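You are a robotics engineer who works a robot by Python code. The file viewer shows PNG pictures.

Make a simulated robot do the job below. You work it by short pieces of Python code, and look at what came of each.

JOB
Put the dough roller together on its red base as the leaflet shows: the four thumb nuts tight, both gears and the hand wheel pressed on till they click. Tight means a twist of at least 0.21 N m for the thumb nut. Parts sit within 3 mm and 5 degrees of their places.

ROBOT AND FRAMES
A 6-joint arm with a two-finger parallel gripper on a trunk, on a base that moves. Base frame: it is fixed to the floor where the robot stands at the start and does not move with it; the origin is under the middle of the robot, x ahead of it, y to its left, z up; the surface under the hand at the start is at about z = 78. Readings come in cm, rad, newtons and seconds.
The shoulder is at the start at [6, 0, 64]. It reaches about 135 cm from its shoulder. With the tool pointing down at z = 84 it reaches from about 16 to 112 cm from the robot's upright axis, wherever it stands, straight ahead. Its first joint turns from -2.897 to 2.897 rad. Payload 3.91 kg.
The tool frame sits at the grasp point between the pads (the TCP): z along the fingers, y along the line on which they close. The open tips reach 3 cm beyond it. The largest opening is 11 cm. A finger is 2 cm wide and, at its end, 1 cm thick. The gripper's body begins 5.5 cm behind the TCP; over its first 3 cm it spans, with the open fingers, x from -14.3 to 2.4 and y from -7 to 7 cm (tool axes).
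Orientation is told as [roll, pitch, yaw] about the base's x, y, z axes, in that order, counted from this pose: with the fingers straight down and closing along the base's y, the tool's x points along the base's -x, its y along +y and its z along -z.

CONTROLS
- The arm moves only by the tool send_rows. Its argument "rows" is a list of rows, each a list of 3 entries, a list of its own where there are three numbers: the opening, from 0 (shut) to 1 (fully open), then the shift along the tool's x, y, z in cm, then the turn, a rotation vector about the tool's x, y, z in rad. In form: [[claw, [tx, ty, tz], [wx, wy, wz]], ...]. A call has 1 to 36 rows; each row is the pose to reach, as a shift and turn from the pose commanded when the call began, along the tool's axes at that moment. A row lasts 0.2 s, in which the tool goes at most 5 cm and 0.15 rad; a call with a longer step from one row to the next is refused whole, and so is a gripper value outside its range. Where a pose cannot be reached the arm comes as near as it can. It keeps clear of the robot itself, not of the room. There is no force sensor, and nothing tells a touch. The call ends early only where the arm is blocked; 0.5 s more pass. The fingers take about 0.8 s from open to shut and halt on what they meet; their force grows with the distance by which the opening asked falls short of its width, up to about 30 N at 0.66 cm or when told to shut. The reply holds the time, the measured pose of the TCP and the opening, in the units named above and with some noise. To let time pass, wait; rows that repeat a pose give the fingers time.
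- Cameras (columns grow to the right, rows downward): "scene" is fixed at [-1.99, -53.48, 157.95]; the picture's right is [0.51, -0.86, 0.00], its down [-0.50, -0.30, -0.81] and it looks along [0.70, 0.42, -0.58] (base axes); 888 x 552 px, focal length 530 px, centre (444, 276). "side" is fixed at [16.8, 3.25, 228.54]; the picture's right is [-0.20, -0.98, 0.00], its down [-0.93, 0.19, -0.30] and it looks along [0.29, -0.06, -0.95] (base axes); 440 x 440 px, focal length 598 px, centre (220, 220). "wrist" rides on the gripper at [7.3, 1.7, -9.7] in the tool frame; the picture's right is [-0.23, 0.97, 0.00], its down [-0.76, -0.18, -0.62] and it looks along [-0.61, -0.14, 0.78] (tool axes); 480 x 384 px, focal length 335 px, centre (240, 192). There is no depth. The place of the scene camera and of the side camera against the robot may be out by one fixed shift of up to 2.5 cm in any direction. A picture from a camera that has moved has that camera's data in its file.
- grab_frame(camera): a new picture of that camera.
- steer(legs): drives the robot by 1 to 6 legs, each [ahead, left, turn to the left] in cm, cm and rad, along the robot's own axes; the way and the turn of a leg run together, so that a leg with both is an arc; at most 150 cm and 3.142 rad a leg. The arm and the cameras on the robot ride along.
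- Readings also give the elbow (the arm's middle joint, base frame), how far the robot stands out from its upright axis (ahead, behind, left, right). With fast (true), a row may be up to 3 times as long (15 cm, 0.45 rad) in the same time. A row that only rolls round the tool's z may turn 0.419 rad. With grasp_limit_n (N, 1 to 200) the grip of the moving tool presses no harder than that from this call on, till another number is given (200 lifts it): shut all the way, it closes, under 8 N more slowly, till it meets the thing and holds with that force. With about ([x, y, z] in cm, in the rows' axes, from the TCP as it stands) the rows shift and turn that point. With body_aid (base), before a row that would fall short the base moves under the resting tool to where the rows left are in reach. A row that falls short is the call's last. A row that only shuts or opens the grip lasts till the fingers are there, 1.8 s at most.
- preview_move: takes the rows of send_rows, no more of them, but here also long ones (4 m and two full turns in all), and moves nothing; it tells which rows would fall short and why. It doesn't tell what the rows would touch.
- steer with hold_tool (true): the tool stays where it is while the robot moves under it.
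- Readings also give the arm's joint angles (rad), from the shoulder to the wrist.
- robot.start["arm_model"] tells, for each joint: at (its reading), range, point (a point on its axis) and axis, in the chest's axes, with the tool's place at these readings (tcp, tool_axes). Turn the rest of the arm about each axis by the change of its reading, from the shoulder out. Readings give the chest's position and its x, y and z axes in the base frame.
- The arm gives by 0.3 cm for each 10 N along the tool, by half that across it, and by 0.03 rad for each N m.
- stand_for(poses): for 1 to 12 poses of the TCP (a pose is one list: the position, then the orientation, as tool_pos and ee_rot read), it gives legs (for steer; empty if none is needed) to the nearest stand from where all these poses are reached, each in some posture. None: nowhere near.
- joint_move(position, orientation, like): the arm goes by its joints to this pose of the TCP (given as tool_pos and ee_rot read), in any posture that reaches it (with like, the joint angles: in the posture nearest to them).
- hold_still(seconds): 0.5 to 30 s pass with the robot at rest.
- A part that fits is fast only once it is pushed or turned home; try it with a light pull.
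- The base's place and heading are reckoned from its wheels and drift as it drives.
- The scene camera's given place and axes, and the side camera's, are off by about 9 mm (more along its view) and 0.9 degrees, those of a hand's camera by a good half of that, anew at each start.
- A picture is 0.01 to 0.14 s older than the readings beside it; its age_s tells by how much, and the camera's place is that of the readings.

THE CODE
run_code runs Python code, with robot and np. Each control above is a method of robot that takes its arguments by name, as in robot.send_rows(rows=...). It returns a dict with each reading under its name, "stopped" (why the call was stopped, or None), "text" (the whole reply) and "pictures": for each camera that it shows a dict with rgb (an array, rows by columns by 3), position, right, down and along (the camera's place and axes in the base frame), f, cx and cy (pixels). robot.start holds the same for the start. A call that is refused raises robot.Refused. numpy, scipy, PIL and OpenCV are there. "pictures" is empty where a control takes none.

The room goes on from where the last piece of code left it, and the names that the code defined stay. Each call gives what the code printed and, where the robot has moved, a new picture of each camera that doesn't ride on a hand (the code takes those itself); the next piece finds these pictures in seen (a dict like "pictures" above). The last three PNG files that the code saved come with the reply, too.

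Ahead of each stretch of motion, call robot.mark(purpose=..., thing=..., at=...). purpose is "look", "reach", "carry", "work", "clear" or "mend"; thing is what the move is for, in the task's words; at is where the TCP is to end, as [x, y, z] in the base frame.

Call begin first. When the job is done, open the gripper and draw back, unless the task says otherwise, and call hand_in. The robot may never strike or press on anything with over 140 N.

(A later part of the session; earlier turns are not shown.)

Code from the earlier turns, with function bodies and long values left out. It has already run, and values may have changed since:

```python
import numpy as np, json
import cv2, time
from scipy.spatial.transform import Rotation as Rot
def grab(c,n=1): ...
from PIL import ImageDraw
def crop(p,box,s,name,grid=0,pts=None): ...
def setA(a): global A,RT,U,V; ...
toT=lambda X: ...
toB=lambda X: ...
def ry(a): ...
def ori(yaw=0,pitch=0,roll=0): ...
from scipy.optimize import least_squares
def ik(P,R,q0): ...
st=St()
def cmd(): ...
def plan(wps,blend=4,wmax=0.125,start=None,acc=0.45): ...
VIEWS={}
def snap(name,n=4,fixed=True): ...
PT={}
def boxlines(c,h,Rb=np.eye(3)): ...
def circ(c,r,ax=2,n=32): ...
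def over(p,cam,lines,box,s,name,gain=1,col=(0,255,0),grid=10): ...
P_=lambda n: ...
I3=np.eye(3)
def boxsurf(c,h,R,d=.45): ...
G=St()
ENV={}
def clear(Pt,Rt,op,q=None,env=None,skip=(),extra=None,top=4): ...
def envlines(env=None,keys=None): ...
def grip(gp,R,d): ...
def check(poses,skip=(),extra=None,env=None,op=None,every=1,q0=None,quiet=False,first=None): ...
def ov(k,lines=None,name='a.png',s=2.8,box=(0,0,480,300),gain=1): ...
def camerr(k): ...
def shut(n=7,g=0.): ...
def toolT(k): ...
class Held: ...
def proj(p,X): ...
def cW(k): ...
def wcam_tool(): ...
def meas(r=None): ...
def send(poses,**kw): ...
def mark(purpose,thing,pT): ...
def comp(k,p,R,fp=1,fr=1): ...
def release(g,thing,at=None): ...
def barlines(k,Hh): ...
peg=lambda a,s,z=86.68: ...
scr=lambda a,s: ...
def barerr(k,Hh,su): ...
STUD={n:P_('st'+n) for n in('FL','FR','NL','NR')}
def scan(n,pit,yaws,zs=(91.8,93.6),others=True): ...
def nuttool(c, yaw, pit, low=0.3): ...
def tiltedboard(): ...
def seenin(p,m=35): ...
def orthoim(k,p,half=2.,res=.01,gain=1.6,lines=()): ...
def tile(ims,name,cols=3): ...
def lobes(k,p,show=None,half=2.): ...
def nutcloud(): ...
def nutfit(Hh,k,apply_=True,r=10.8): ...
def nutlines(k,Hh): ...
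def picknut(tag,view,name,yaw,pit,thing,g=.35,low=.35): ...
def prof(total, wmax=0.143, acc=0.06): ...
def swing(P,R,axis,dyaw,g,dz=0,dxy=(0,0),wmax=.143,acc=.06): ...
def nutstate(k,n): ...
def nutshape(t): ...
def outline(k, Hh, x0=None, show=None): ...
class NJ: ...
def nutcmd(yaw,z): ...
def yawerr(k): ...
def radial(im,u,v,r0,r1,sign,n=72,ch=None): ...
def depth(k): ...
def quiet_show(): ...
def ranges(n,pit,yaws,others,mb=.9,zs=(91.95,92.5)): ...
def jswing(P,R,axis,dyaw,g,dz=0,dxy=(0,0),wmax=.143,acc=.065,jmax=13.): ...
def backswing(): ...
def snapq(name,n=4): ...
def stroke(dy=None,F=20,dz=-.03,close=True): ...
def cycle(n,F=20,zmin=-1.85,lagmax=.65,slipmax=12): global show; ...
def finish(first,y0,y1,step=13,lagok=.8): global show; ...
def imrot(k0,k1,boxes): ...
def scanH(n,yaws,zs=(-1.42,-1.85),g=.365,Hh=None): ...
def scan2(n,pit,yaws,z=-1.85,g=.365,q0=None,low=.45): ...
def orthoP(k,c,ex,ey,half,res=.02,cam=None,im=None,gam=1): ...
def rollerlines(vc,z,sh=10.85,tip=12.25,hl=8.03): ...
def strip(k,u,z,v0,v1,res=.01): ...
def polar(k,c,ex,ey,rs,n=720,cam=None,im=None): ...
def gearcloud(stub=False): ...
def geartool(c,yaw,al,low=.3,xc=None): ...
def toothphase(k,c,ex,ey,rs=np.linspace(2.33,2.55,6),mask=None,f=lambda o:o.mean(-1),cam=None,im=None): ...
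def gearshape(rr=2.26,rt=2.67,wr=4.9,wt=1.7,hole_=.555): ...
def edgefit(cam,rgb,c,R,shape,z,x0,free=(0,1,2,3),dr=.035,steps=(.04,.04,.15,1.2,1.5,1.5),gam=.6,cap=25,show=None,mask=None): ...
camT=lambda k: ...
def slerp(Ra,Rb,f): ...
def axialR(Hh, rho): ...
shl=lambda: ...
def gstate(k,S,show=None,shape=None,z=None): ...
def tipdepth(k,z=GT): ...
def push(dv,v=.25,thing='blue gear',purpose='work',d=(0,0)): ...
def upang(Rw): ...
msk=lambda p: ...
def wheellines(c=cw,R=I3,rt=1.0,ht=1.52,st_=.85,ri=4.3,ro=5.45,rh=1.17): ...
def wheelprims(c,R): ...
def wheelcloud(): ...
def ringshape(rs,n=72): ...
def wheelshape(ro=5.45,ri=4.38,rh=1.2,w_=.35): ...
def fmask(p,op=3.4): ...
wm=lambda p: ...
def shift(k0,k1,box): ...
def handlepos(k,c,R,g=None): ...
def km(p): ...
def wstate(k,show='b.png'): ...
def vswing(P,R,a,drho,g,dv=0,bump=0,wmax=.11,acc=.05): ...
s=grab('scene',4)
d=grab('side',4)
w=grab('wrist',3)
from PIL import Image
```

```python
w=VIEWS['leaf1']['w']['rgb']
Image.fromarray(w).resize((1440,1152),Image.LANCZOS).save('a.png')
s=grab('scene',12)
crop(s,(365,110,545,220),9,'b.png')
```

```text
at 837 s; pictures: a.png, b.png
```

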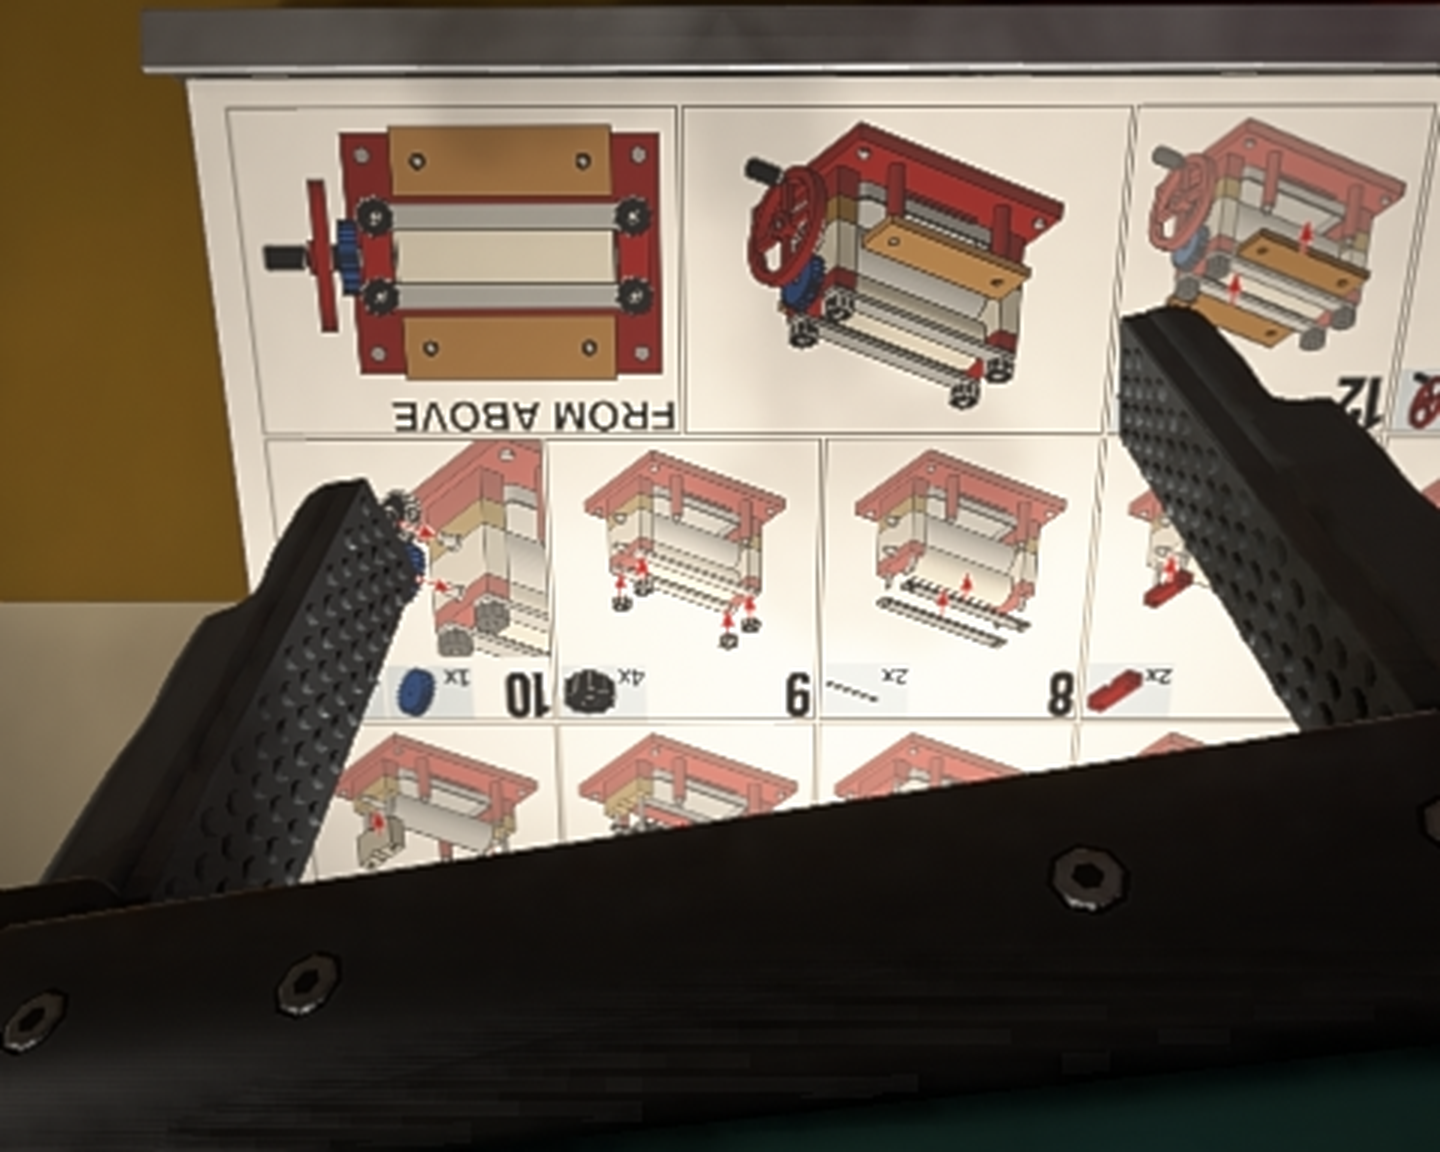

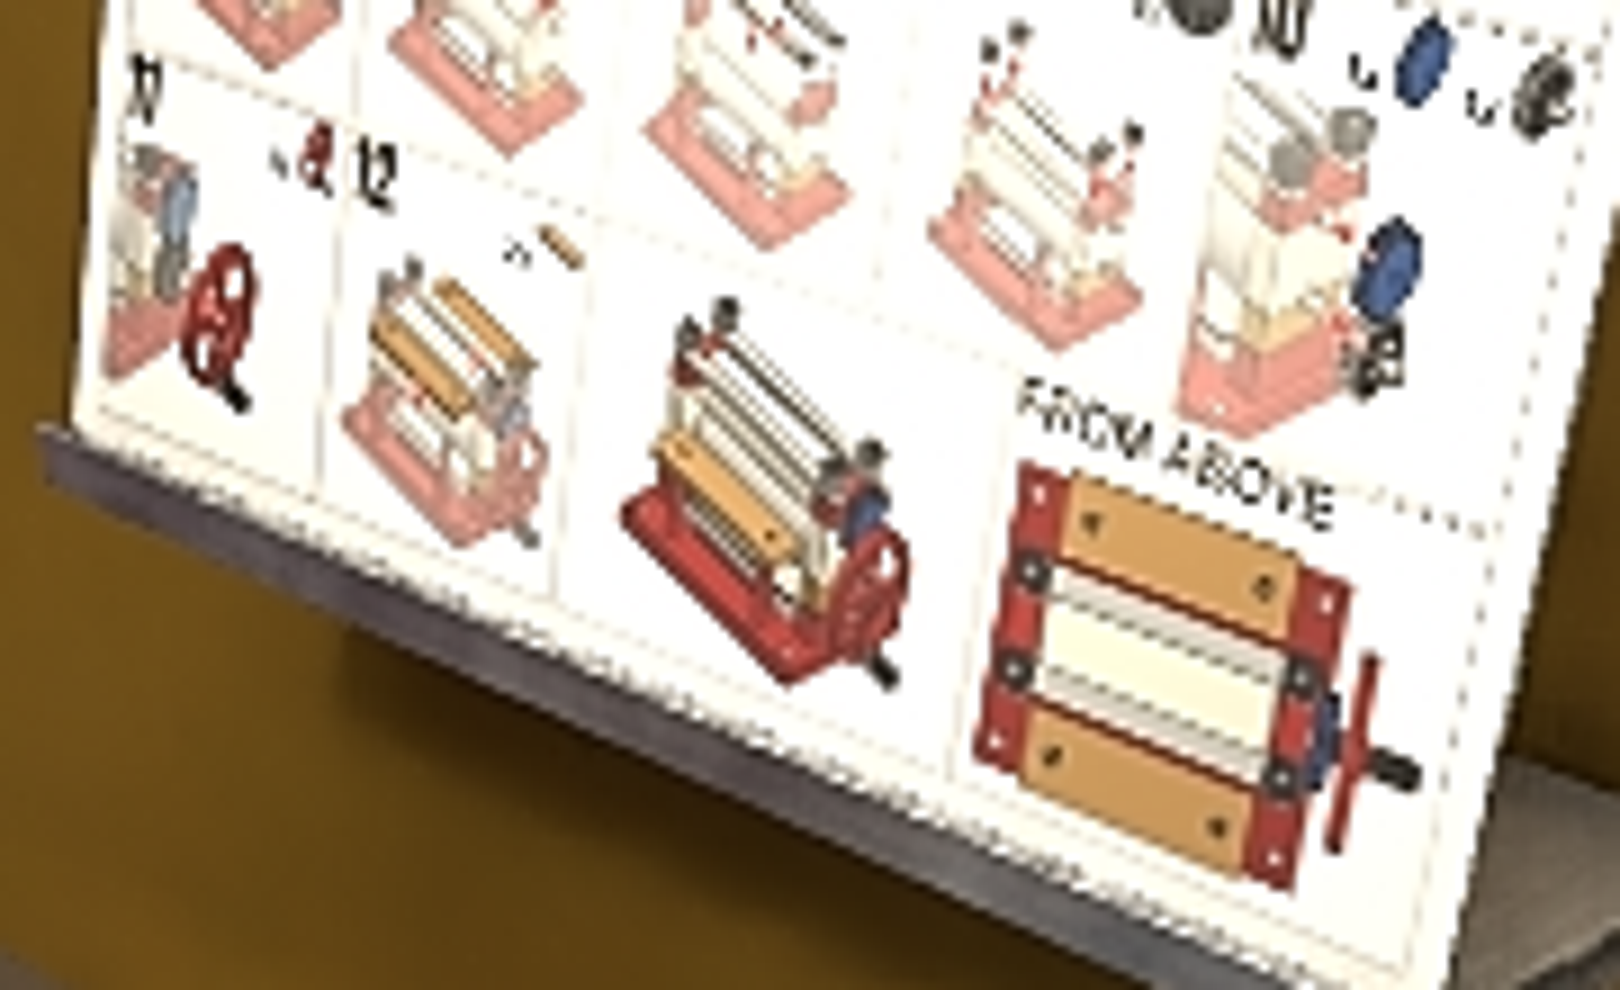

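```python
import time
BT=.78
def boardpose(l,r,roll=0):
    a,b=(P_(l),P_(r)) if isinstance(l,str) else (l,r)
    ey=(a-b)/np.linalg.norm(a-b);ex=np.cross(ey,[0,0,1]);ex/=np.linalg.norm(ex);R=np.stack([ex,ey,np.cross(ex,ey)],1)@ry(roll)
    return (a+b)/2,R      # centre of the top face, axes
def boardlines(c,R,t=None):
    t=BT if t is None else t
    L=boxlines(c-R[:,2]*t/2,np.array([2.4,8,t/2]),R)+[circ(c+s*6*R[:,1],.53,R[:,2]) for s in(-1,1)]
    return [toB(l) for l in L]
B1=boardpose('o1l','o1r');print(B1)
Rg1=B1[1]@ori(90,15);Pg1=grip(B1[0]+B1[1]@[0,-1,-BT],Rg1,3)
print(Pg1,Rg1)
p,R=cmd()
Ppre=Pg1-Rg1[:,2]*4.5
w=[dict(p=p+[0,-.01,0],g=.3),dict(p=p+[-.2,-6,1.2],v=3.),dict(p=np.array([68,4,92.]),R=slerp(R,Rg1,.55) ,g=.5),dict(p=Ppre+[0,3,3],R=Rg1,g=.6),dict(p=Ppre,v=2.5)]
ps=plan(w[1:],start=(p,R,.3))
q=check(ps,first=(p,R,.3))
print(clear(p,R,3.3,st.q,top=6))
print(clear(Pg1,Rg1,6.6,q,top=6))
```

```text
(array([ 62.82, -15.83,  80.13]), array([[ 1.  ,  0.02,  0.  ],
       [-0.02,  1.  ,  0.08],
       [ 0.  , -0.08,  1.  ]]))
[ 62.79 -17.44  82.38] [[-0.02 -1.    0.  ]
 [-0.98  0.02  0.18]
 [-0.18 -0.   -0.98]]
15 rows; q end [ 19.  -5.   0. 117.  11.  69. -99.] max step [ 3.  3.  0.  1. 12.  4. 13.] 
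   [(0.44, 'wheelB', 'tip', 0), (1.07, 'blackB', 'tip', 0), (2.47, 'blueB', 'tip', 0), (2.48, 'mat', 'cam', 0), (2.48, 'steelB', 'tip', 0), (2.57, 'trails', 'cam', 0), (2.84, 'cleats', 'cam', 1), (3.42, 'board1', 'tip', 14), (3.44, 'table', 'cam', 1)]
[(0.37, 'wheelB', 'tip'), (1.13, 'blackB', 'tip'), (1.74, 'steelB', 'tip'), (1.77, 'blueB', 'tip'), (2.3, 'mat', 'cam'), (2.76, 'trails', 'cam')]
[(0.56, 'mat', 'tip'), (0.86, 'board1', 'tip'), (1.24, 'table', 'tip'), (1.85, 'board2', 'tip'), (1.87, 'rails', 'tip'), (9, 'blackB', '')]
at 837 s; pictures: none, as the robot has not moved
```

```python
r=release(.3,'hand wheel',p+[-.2,-6,1.2])
mark('reach','wooden board',Pg1)
r=send(ps,grasp_limit_n=200)
v=snap('o1_0')
ov('o1_0',boardlines(*B1)+envlines(keys=['board2','rails']),'a.png')
crop(v['s'],(300,190,460,310),8,'b.png')
```

```text
t 837.5 stop None | meas T [75.06 23.8  85.56] err [-0.09 -0.16  0.02] roterr [-0.09  0.21  0.07] open 3.3 q [-0.15, 0.171, 0.0, 2.033, 1.71, 0.773, -2.953]
t 841.5 stop None | meas T [ 62.61 -18.42  86.85] err [-0.17 -0.15  0.05] roterr [-0.13  0.   -0.04] open 6.62 q [0.332, -0.087, 0.0, 2.04, 0.197, 1.208, -1.73]
at 842 s; pictures: scene, side, a.png, b.png
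```

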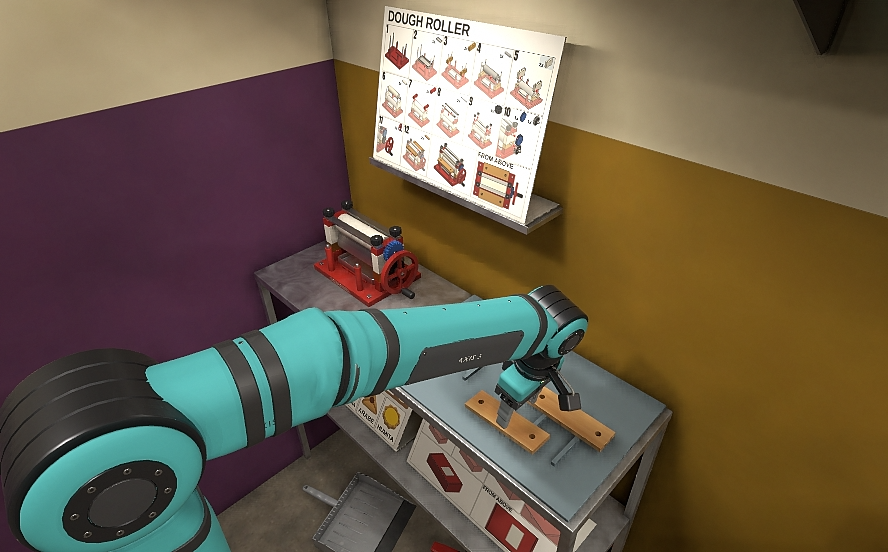

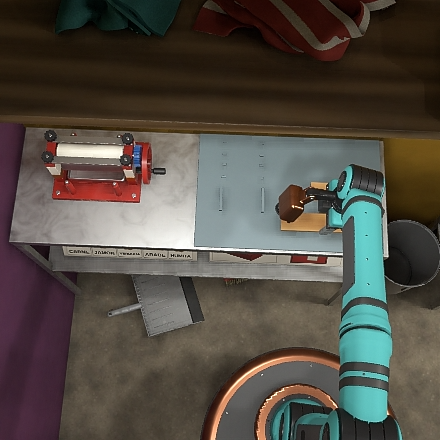

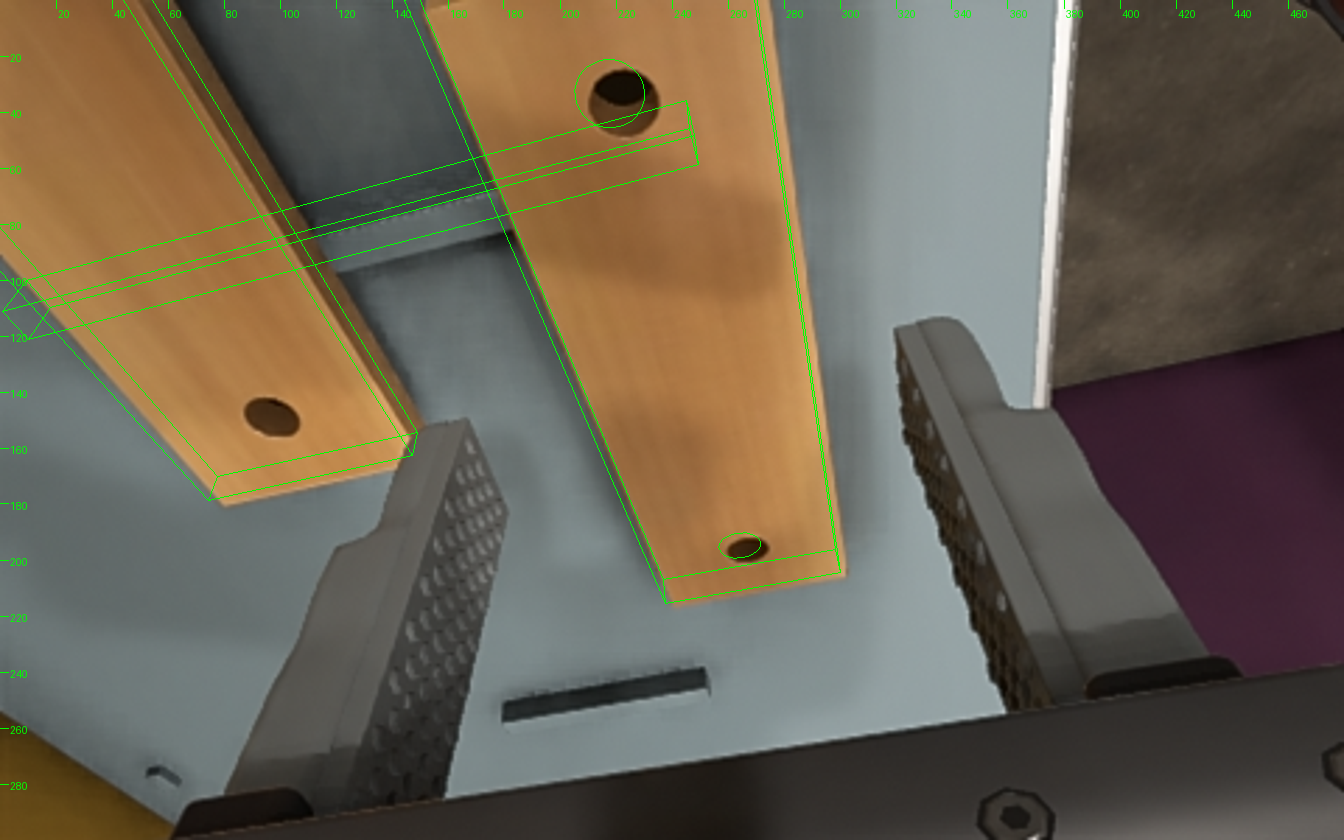

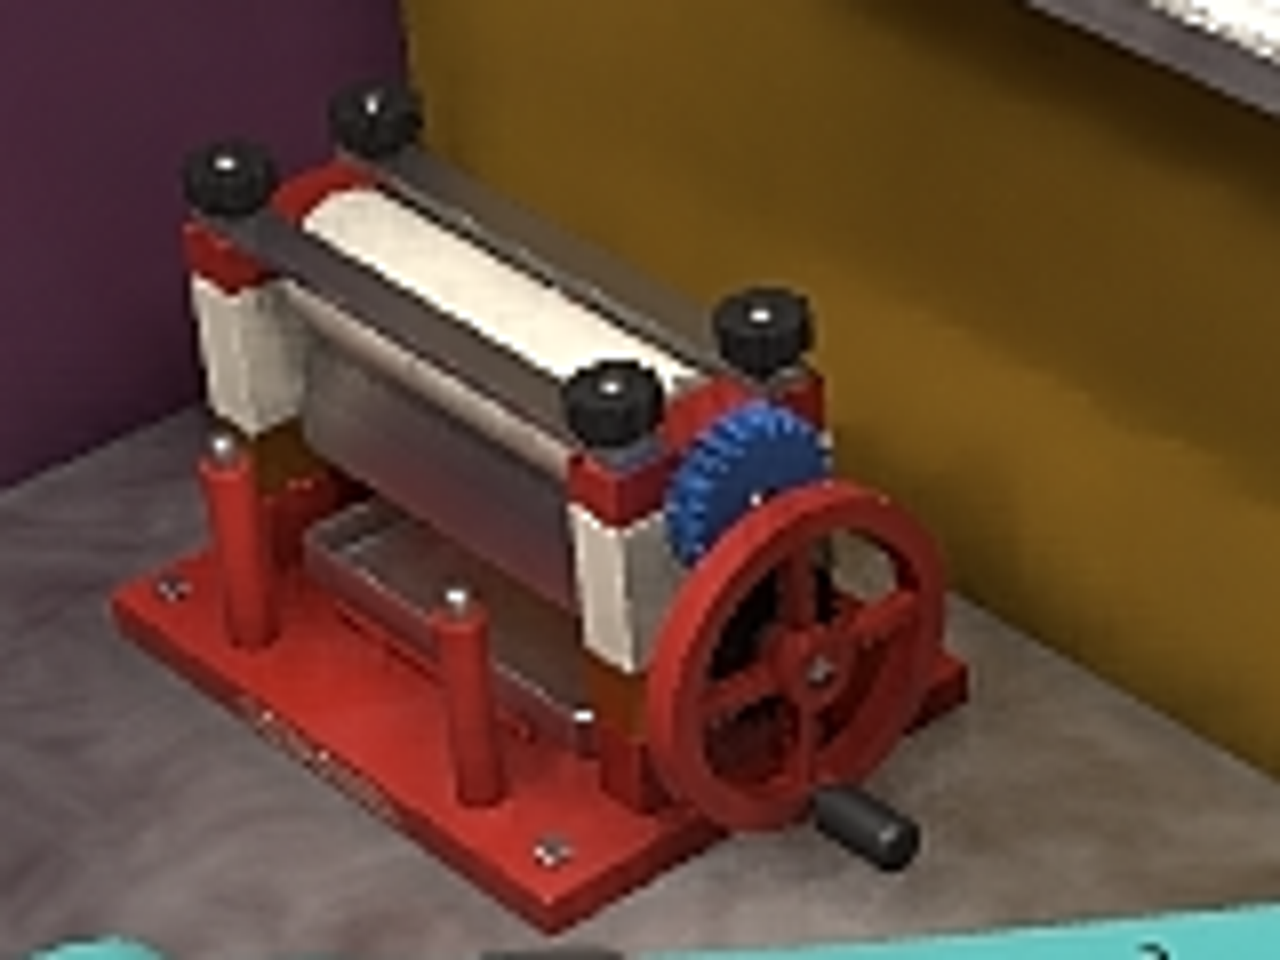

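```python
def edge1(im,p,n,w=4.,mode='grad'):
    ts=np.arange(-w,w+.01,.25);t=np.array([-n[1],n[0]]);acc=0
    for o in(-.7,0,.7):
        X=p[0]+ts*n[0]+o*t[0];Y=p[1]+ts*n[1]+o*t[1]
        acc=acc+cv2.remap(im,(X[None]-.5).astype(np.float32),(Y[None]-.5).astype(np.float32),cv2.INTER_CUBIC)[0]/3
    g=np.linalg.norm(acc[4:]-acc[:-4],axis=1);tt=ts[2:-2];i=g.argmax()
    if i==0 or i==len(g)-1: return None,0
    m=(np.abs(tt-tt[i])<=1.01)&(g>g[i]*.5);wg=g[m]-g[i]*.5
    return (tt[m]@wg)/wg.sum(),g[i]
def boardmodel(W,Lh,hr,T,parts):
    P=[];D=[];nm=[]
    for n in parts:
        if n in('far','near','farB','nearB'):
            sx=1 if n[0]=='f' else -1
            for y in np.arange(-7.6,7.7,.4): P.append((sx*W,y,-T if n[-1]=='B' else 0));D.append((0,1,0));nm.append(n)
        if n in('L','R','LB','RB'):
            sy=1 if n[0]=='L' else -1
            for x in np.arange(-2.1,2.2,.3): P.append((x,sy*Lh,-T if n[-1]=='B' else 0));D.append((1,0,0));nm.append(n)
        if n[0]=='h':
            sy=1 if n[1]=='L' else -1
            for a in np.radians(np.arange(0,360,15)): P.append((hr*np.cos(a),sy*6+hr*np.sin(a),-T if n[-1]=='B' else 0));D.append((-np.sin(a),np.cos(a),0));nm.append(n)
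    return np.array(P),np.array(D),np.array(nm)
def boardfit(cam,rgb,c,R,parts,dims=(2.4,8,.53,.78),freed=(),ws=(6,3,2,2),mask=None,prior=(.5,.5,.5,5,5,5),show=None,thr=10):
    im=rgb.astype(np.float32);x=np.zeros(10);dims=np.array(dims,float)
    def geo(x):
        Rr=R@Rot.from_rotvec(np.radians(x[3:6])).as_matrix();d=dims+x[6:];P,D,nm=boardmodel(*d,parts);return c+R@x[:3]+P@Rr.T,D@Rr.T,nm,Rr,d
    for w in ws:
        P,D,nm,Rr,d=geo(x);a=proj(cam,toB(P));b=proj(cam,toB(P+.01*D));t=(b-a)/np.linalg.norm(b-a,axis=1)[:,None];N=np.stack([-t[:,1],t[:,0]],1)
        E=[];I=[]
        for i in range(len(P)):
            if not(4<a[i,0]<rgb.shape[1]-4 and 4<a[i,1]<rgb.shape[0]-4): continue
            if mask is not None and not mask(a[i],nm[i],i): continue
            if nm[i][0]=='h' and nm[i][-1]=='B':
                o=toT(cam['position']);cc=c+R@x[:3];dd=P[i]-o;X=o+dd*((cc-o)@Rr[:,2])/(dd@Rr[:,2]);l=Rr.T@(X-cc)
                if np.hypot(l[0],abs(l[1])-6)>d[2]-.12: continue
            s,g=edge1(im,a[i],N[i],w)
            if s is None or g<thr: continue
            E.append(a[i]+s*N[i]);I.append(i)
        E=np.array(E);I=np.array(I);sd=np.r_[prior,[.3 if j in freed else .002 for j in range(4)]]
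        f=lambda x:np.r_[((proj(cam,toB(geo(x)[0][I]))-E)*N[I]).sum(1)/.4,x/sd]
        s=least_squares(f,x,loss='soft_l1');x=s.x
    P,D,nm,Rr,d=geo(x);res=s.fun[:len(I)]*.4;sg=np.sqrt(np.diag(np.linalg.inv(s.jac.T@s.jac)))
    print('shift',x[:3].round(2),'rot',x[3:6].round(2),'dims',d.round(3),'sd',sg.round(2),{n:(int((nm[I]==n).sum()),round(float(np.sqrt(np.mean(res[nm[I]==n]**2))),2)) for n in parts if (nm[I]==n).any()})
    cc=c+R@x[:3]
    if show:
        L=boxlines(cc-Rr[:,2]*d[3]/2,np.array([d[0],d[1],d[3]/2]),Rr)+[circ(cc+s_*6*Rr[:,1]-z*Rr[:,2],d[2],Rr[:,2]) for s_ in(-1,1) for z in(0,d[3])]
        im2=over(dict(rgb=rgb),cam,[toB(l) for l in L],(0,0,480,300),2.8,show,grid=20);dr=ImageDraw.Draw(im2)
        for e in E: dr.ellipse([e[0]*2.8-1.5,e[1]*2.8-1.5,e[0]*2.8+1.5,e[1]*2.8+1.5],fill=(255,0,0))
        im2.save(show)
    return cc,Rr,d
k='o1_0'
c0=B1[0]+[-.2,.15,0]
F1=boardfit(cW(k),VIEWS[k]['w']['rgb'],c0,B1[1],['far','near','L','hL','hR','hRB'],freed=(0,1,2,3),show='a.png')
print(F1[0],F1[1].round(4));camerr(k)
```

```text
shift [0.03 0.02 0.06] rot [-0.05 -0.12 -0.03] dims [2.38 7.98 0.53 0.96] sd [0.01 0.04 0.05 0.21 0.34 0.04 0.01 0.02 0.   0.02] {'far': (39, 0.1), 'near': (36, 0.15), 'L': (15, 0.1), 'hL': (24, 0.13), 'hR': (24, 0.16), 'hRB': (7, 0.1)}
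[ 62.65 -15.66  80.19] [[ 1.    0.02 -0.  ]
 [-0.02  1.    0.08]
 [ 0.   -0.08  1.  ]]
o1_0 cam-cmd [-0.18 -0.22  0.15] [-0.02 -0.05  0.12]
at 842 s; pictures: a.png
```

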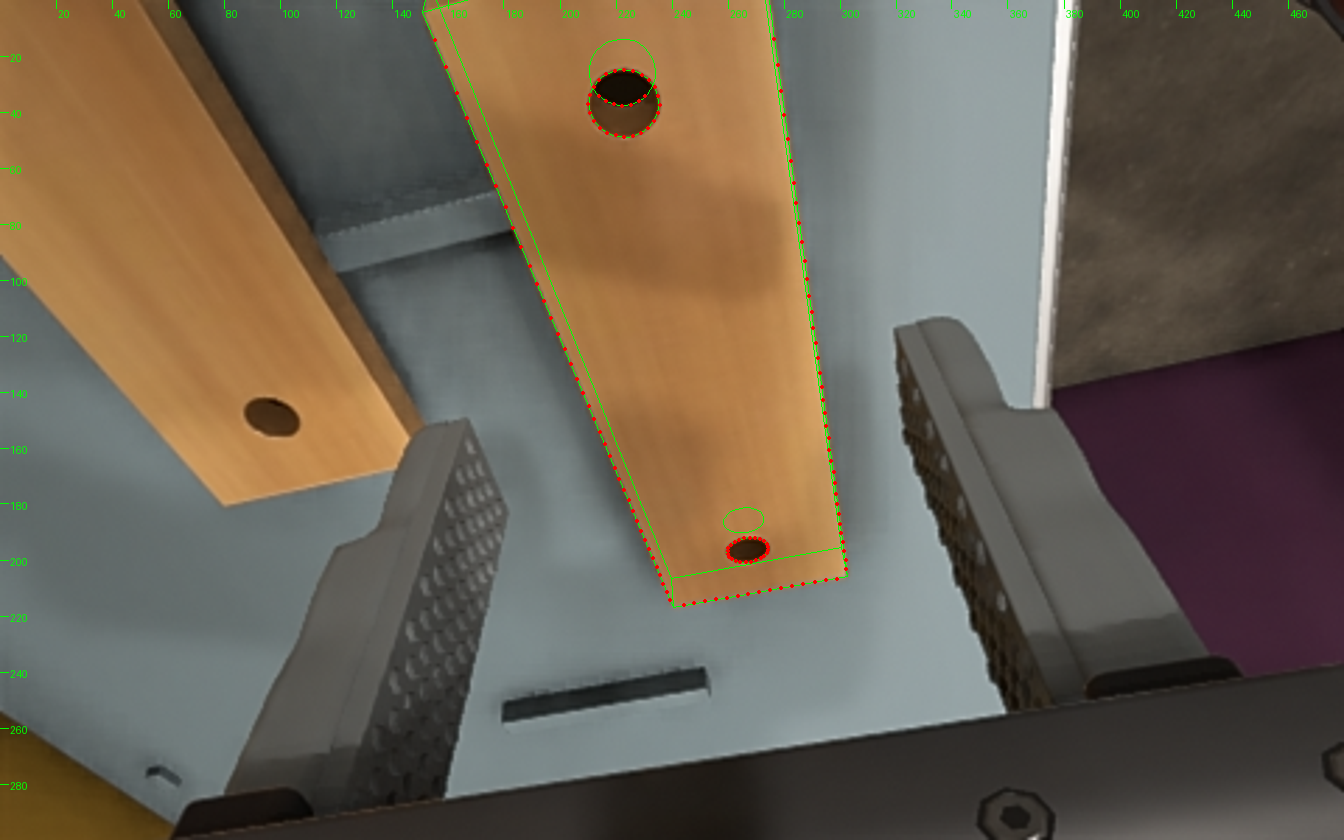

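```python
B2=boardpose('o2l','o2r')
m2=lambda a,n,i: not(a[0]>138 and a[1]>148)
F2=boardfit(cW(k),VIEWS[k]['w']['rgb'],B2[0]+[-.2,.15,0.05],B2[1],['far','near','nearB','L','hL'],dims=(2.39,7.99,.53,.95),freed=(3,),ws=(4,3,2,2),mask=m2,prior=(.5,.5,.1,.3,.3,5),show='a.png',thr=8)
print(F2[0],F2[1].round(4))
crop(VIEWS[k]['w'],(60,0,260,160),7,'b.png',10)
```

```text
shift [0.04 0.04 0.  ] rot [ 0.07 -0.01 -0.02] dims [2.39 7.99 0.53 0.95] sd [0.03 0.03 0.05 0.21 0.23 0.13 0.   0.   0.   0.02] {'far': (15, 0.04), 'near': (19, 0.04), 'nearB': (21, 0.11), 'L': (12, 0.05), 'hL': (24, 0.13)}
[ 71.13 -23.4   80.46] [[ 1.    0.01 -0.  ]
 [-0.01  1.   -0.  ]
 [ 0.    0.    1.  ]]
at 842 s; pictures: a.png, b.png
```

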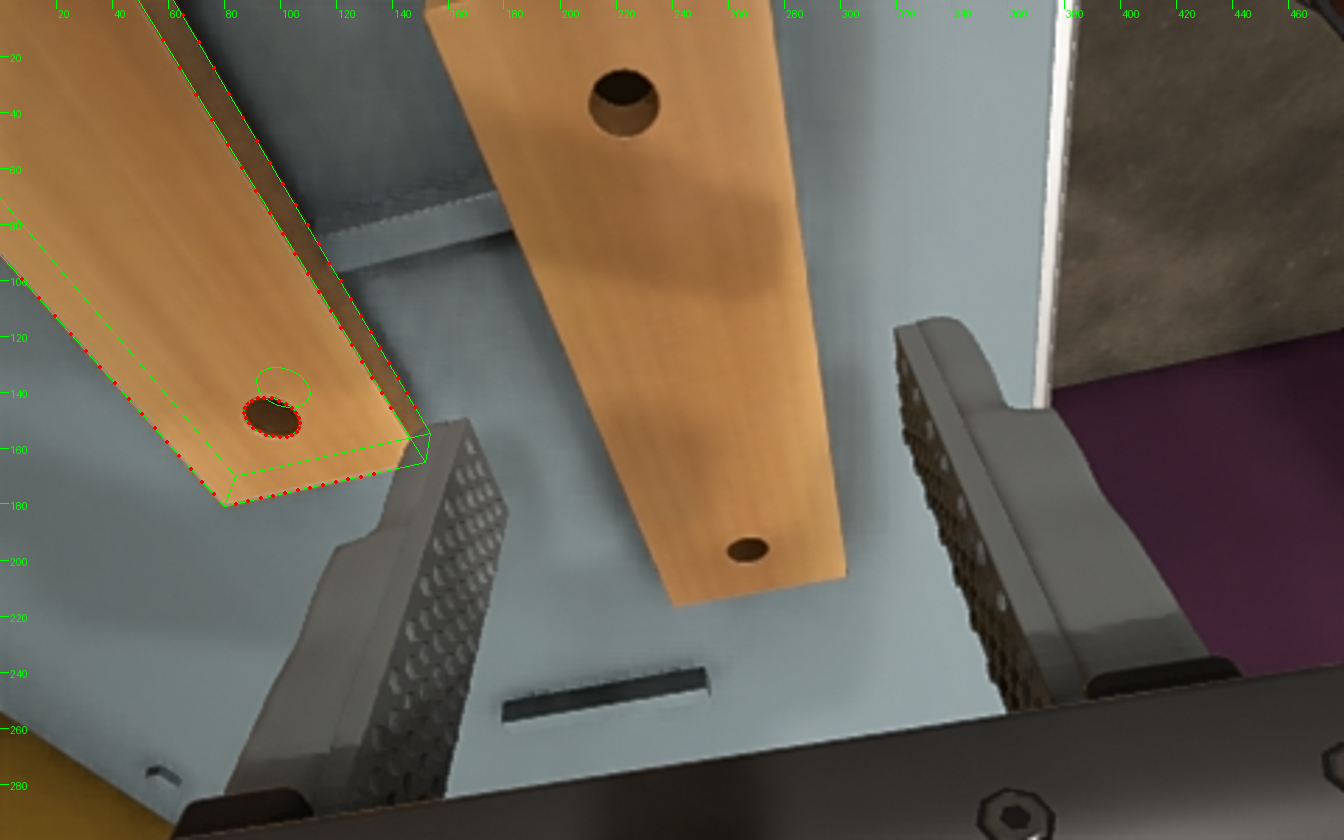

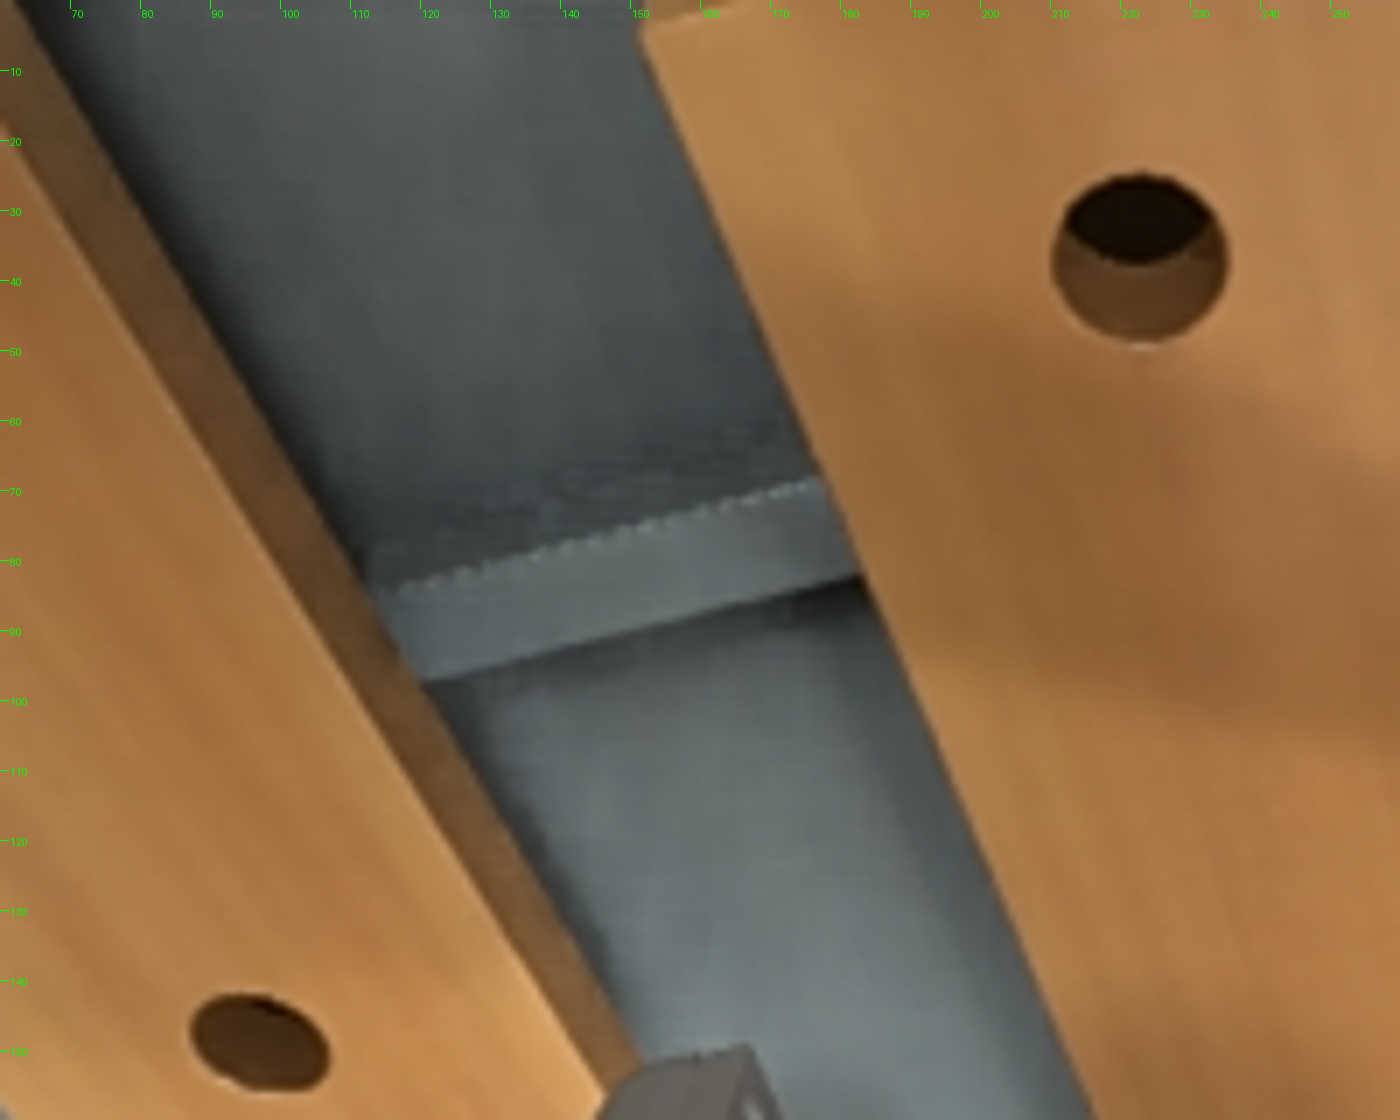

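```python
BT=.97;ZP=87.05;ZS=86.05
ENV['pegs']=[('c',np.array([G.cu+a*6.6,G.cv+b*6,(79.4+ZS)/2]),np.array([.75,(ZS-79.4)/2]),I3) for a in(-1,1) for b in(-1,1)]
ENV['pins']=[('c',np.array([G.cu+a*6.6,G.cv+b*6,(ZP+ZS)/2]),np.array([.44,(ZP-ZS)/2]),I3) for a in(-1,1) for b in(-1,1)]
bbox_=lambda c,R:[('b',c-R[:,2]*BT/2,np.array([2.4,8,BT/2]),R)]
ENV['board1']=bbox_(*F1[:2]);ENV['board2']=bbox_(*F2[:2])
BCL=boxsurf((0,0,-BT/2),np.array([2.4,8,BT/2]),I3,.35)
def camat(P,R):
    c=wcam_tool();o=dict(c);o['position']=P+R@c['position']
    for n in('right','down','along'): o[n]=R@c[n]
    return o
for pit,off in((15,-1),(15,-1.4),(12,-1.5),(18,-1)):
    Rg1=F1[1]@ori(90,pit);Pg1=grip(F1[0]+F1[1]@[0,off,-.85],Rg1,3)
    H=Held((Pg1,Rg1),F1[0],F1[1],BCL)
    print(pit,off,'holes',[proj(camat(Pg1,Rg1),F1[0]+s*6*F1[1][:,1]).round() for s in(-1,1)])
    for ro in(18,):
        Rb=ry(-ro)
        for e in(-.3,.5):
            cb=np.array([G.cu-6.6,G.cv,ZP-e])+Rb[:,2]*BT;P,R=H.tool(cb,Rb);q,er=ik(toB(P),RT@R,st.q)
            print('  ',ro,e,P,np.degrees(q).round(),clear(P,R,4.8,q,skip=('pins',),extra=H.cloud,top=4))
    cam=camat(P,R);print('   ',{n:proj(cam,P_(n)).round().tolist() for n in('stNR','stNL','stFR','stFL','sNR','sNL','pNR','pNL','pFR','pFL')})
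```

```text
15 -1 holes [array([213.,  64.]), array([271., 242.])]
   18 -0.3 [68.07 39.04 90.22] [-32.  13.   0.  94.  -2.  50. -47.] [(0.22, 'tieN', 'fing'), (0.52, 'whiteL', 'held'), (0.52, 'whiteR', 'held'), (1.0, 'redL', 'held')]
   18 0.5 [68.07 39.04 89.42] [-32.  14.   0.  94.  -2.  49. -47.] [(0.29, 'pegs', 'held'), (0.46, 'tieN', 'fing'), (0.52, 'whiteL', 'held'), (0.52, 'whiteR', 'held')]
    {'stNR': [-178.0, 123.0], 'stNL': [194.0, 352.0], 'stFR': [-316.0, 120.0], 'stFL': [119.0, 333.0], 'sNR': [249.0, -180.0], 'sNL': [298.0, 178.0], 'pNR': [212.0, 50.0], 'pNL': [269.0, 230.0], 'pFR': [-56.0, 68.0], 'pFL': [94.0, 210.0]}
15 -1.4 holes [array([217.,  75.]), array([272., 245.])]
   18 -0.3 [68.07 38.64 90.22] [-31.  13.   0.  94.  -2.  50. -47.] [(0.22, 'tieN', 'fing'), (0.52, 'whiteL', 'held'), (0.52, 'whiteR', 'held'), (1.0, 'redL', 'held')]
   18 0.5 [68.07 38.64 89.42] [-31.  13.   0.  95.  -2.  49. -47.] [(0.29, 'pegs', 'held'), (0.46, 'tieN', 'fing'), (0.52, 'whiteL', 'held'), (0.52, 'whiteR', 'held')]
    {'stNR': [-151.0, 139.0], 'stNL': [197.0, 353.0], 'stFR': [-289.0, 133.0], 'stFL': [122.0, 334.0], 'sNR': [252.0, -163.0], 'sNL': [299.0, 181.0], 'pNR': [216.0, 61.0], 'pNL': [270.0, 233.0], 'pFR': [-48.0, 75.0], 'pFL': [97.0, 213.0]}
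12 -1.5 holes [array([217.,  73.]), array([273., 251.])]
   18 -0.3 [68.06 38.7  90.25] [-32.  14.   0.  93.  -5.  52. -45.] [(0.22, 'tieN', 'fing'), (0.52, 'whiteL', 'held'), (0.52, 'whiteR', 'held'), (1.0, 'redL', 'held')]
   18 0.5 [68.06 38.7  89.45] [-32.  14.   0.  94.  -5.  51. -45.] [(0.29, 'pegs', 'held'), (0.46, 'tieN', 'fing'), (0.52, 'whiteL', 'held'), (0.52, 'whiteR', 'held')]
    {'stNR': [-147.0, 116.0], 'stNL': [195.0, 363.0], 'stFR': [-279.0, 118.0], 'stFL': [120.0, 343.0], 'sNR': [253.0, -148.0], 'sNL': [300.0, 190.0], 'pNR': [216.0, 60.0], 'pNL': [271.0, 239.0], 'pFR': [-39.0, 78.0], 'pFL': [99.0, 219.0]}
18 -1 holes [array([214.,  70.]), array([271., 237.])]
   18 -0.3 [68.08 38.89 90.18] [-31.  13.   0.  95.   1.  47. -50.] [(0.22, 'tieN', 'fing'), (0.52, 'whiteL', 'held'), (0.52, 'whiteR', 'held'), (1.0, 'redL', 'held')]
   18 0.5 [68.08 38.89 89.38] [-31.  13.   0.  95.   2.  46. -50.] [(0.29, 'pegs', 'held'), (0.46, 'tieN', 'fing'), (0.52, 'whiteL', 'held'), (0.52, 'whiteR', 'held')]
    {'stNR': [-175.0, 154.0], 'stNL': [196.0, 343.0], 'stFR': [-320.0, 141.0], 'stFL': [122.0, 325.0], 'sNR': [248.0, -193.0], 'sNL': [297.0, 170.0], 'pNR': [212.0, 54.0], 'pNL': [268.0, 224.0], 'pFR': [-63.0, 67.0], 'pFL': [94.0, 204.0]}
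at 842 s; pictures: none, as the robot has not moved
```

```python
Rg1=F1[1]@ori(90,16);Pg1=grip(F1[0]+F1[1]@[0,-1,-.87],Rg1,3)
pc,Rc=comp('o1_0',Pg1,Rg1)
print(pc-Pg1)
ps=plan([dict(p=pc,R=Rc,g=.54,v=2.)]);check(ps)
r=send(ps);snapq('o1_1');k='o1_1';camerr(k)
print('tool',toolT(k)[0]-Pg1)
F1b=boardfit(cW(k),VIEWS[k]['w']['rgb'],F1[0],F1[1],['hL','hR','hRB','R','L','far','near'],dims=(2.39,7.99,.53,.96),mask=lambda a,n,i:a[1]<252 and (n not in('far','near') or a[1]<105),show='a.png')
Hh=Held(k,F1b[0],F1b[1],BCL);print(Hh.c,Hh.R.round(3))
```

```text
[ 0.18  0.22 -0.15]
4 rows; q end [  18.   -3.    0.  121.   13.   64. -100.] max step [0. 1. 0. 1. 1. 2. 0.] 
   [(0.36, 'mat', 'tip', 3), (0.42, 'board1', 'tip', 2), (1.04, 'table', 'tip', 3), (1.88, 'board2', 'tip', 2), (2.14, 'rails', 'tip', 2)]
t 842.8 stop None | meas T [ 62.73 -17.31  82.2 ] err [-0.07 -0.21  0.01] roterr [-0.41  0.14 -0.06] open 5.99 q [0.312, -0.059, 0.0, 2.105, 0.218, 1.119, -1.737]
o1_1 cam-cmd [-0.01 -0.08  0.08] [-0.4   0.13  0.27]
tool [ 0.17  0.14 -0.07]
shift [ 0.19  0.07 -0.03] rot [0.09 0.07 0.06] dims [2.39 7.99 0.53 0.96] sd [0.01 0.01 0.01 0.06 0.3  0.05 0.   0.   0.   0.  ] {'hL': (24, 0.17), 'hR': (24, 0.27), 'hRB': (7, 0.2), 'R': (6, 0.15), 'L': (2, 0.24), 'far': (7, 0.08), 'near': (9, 0.22)}
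[-1.15 -0.03  2.38] [[ 0.   -0.96 -0.27]
 [-1.   -0.    0.  ]
 [-0.    0.27 -0.96]]
at 843 s; pictures: scene, side, a.png
```

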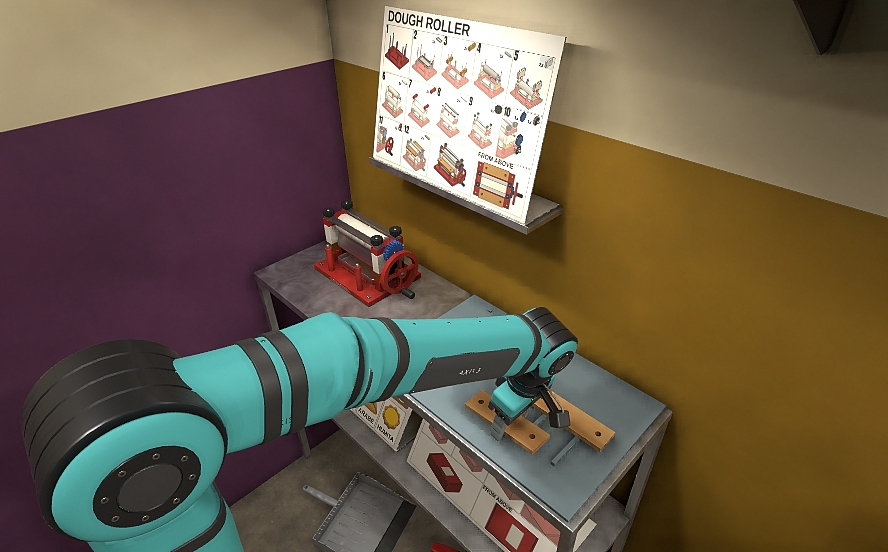

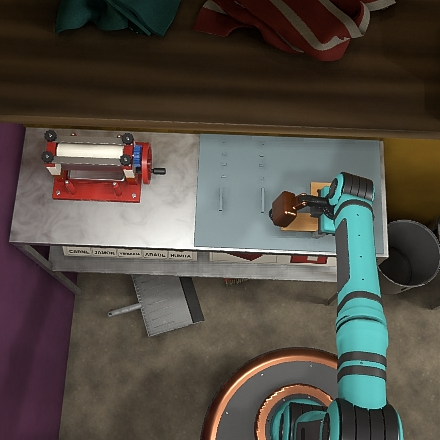

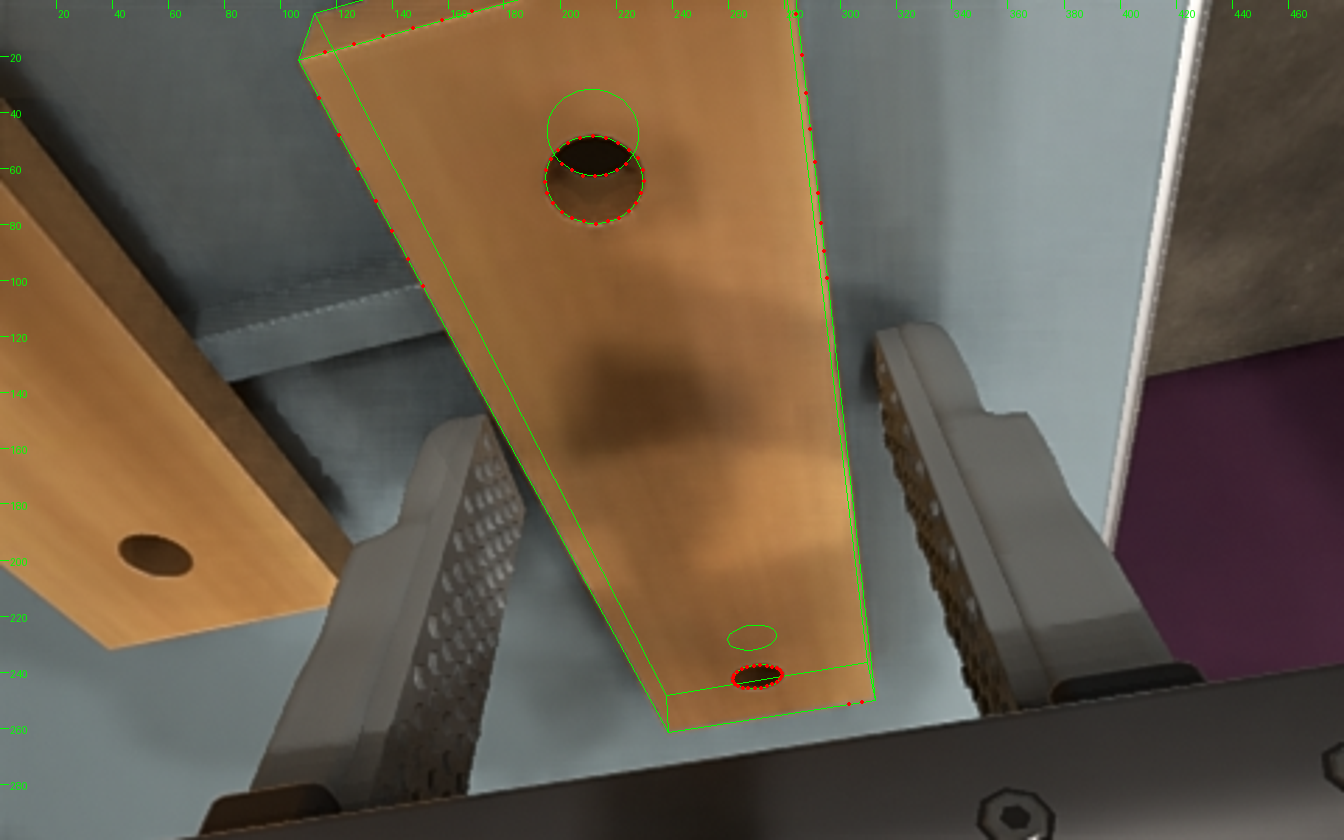

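```python
r=shut(7.5);snapq('o1_2');k='o1_2'
mk1=lambda a,n,i:a[1]<262 and (n not in('far','near') or a[1]<105 or a[1]>200)
F1c=boardfit(cW(k),VIEWS[k]['w']['rgb'],F1b[0],F1b[1],['hL','hR','hRB','R','L','far','near'],dims=(2.39,7.99,.53,.96),mask=mk1,show='a.png')
H=Held(k,F1c[0],F1c[1],BCL);print(H.c,H.R.round(3))
def nearpose(H,e,du=0,dv=0,ro=18):
    Rb=ry(-ro);return H.tool(np.array([G.cu-6.6+du,G.cv+dv,ZP-e])+Rb[:,2]*BT,Rb)
for du,dz in((-3.5,1.5),(-4,2),(-3.5,2.5),(-4.5,1.5)):
    P,R=nearpose(H,-dz,du);cam=camat(P,R);print(du,dz,{n:proj(cam,np.r_[P_(n)[:2],ZP] if n[0]=='p' else P_(n)).round().tolist() for n in('stNR','sNR','sNL','pNR','pNL','pFR','pFL','sFL')})
```

```text
t 844.3 stop None | meas T [ 62.77 -17.29  82.22] err [-0.02 -0.19  0.03] roterr [-0.29  0.36  0.04] open 4.78 q [0.312, -0.058, 0.0, 2.103, 0.218, 1.122, -1.735]
shift [-0.15  0.06  0.05] rot [-0.02  0.19 -0.02] dims [2.39 7.99 0.53 0.96] sd [0.   0.01 0.01 0.05 0.21 0.03 0.   0.   0.   0.  ] {'hL': (24, 0.13), 'hR': (24, 0.24), 'hRB': (7, 0.25), 'R': (6, 0.17), 'L': (15, 0.12), 'far': (25, 0.15), 'near': (23, 0.22)}
[-1.19 -0.01  2.34] [[ 0.   -0.96 -0.27]
 [-1.   -0.    0.  ]
 [-0.    0.27 -0.96]]
-3.5 1.5 {'stNR': [-189.0, 66.0], 'sNR': [177.0, -170.0], 'sNL': [261.0, 157.0], 'pNR': [140.0, 32.0], 'pNL': [222.0, 203.0], 'pFR': [-83.0, 51.0], 'pFL': [67.0, 189.0], 'sFL': [127.0, 151.0]}
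-4 2 {'stNR': [-181.0, 54.0], 'sNR': [170.0, -170.0], 'sNL': [257.0, 152.0], 'pNR': [134.0, 26.0], 'pNL': [217.0, 196.0], 'pFR': [-82.0, 46.0], 'pFL': [65.0, 183.0], 'sFL': [124.0, 147.0]}
-3.5 2.5 {'stNR': [-152.0, 41.0], 'sNR': [185.0, -176.0], 'sNL': [263.0, 148.0], 'pNR': [150.0, 18.0], 'pNL': [226.0, 191.0], 'pFR': [-69.0, 40.0], 'pFL': [73.0, 179.0], 'sFL': [131.0, 144.0]}
-4.5 1.5 {'stNR': [-212.0, 68.0], 'sNR': [155.0, -164.0], 'sNL': [250.0, 157.0], 'pNR': [118.0, 34.0], 'pNL': [208.0, 202.0], 'pFR': [-95.0, 53.0], 'pFL': [57.0, 188.0], 'sFL': [118.0, 151.0]}
at 844 s; pictures: scene, side, a.png
```

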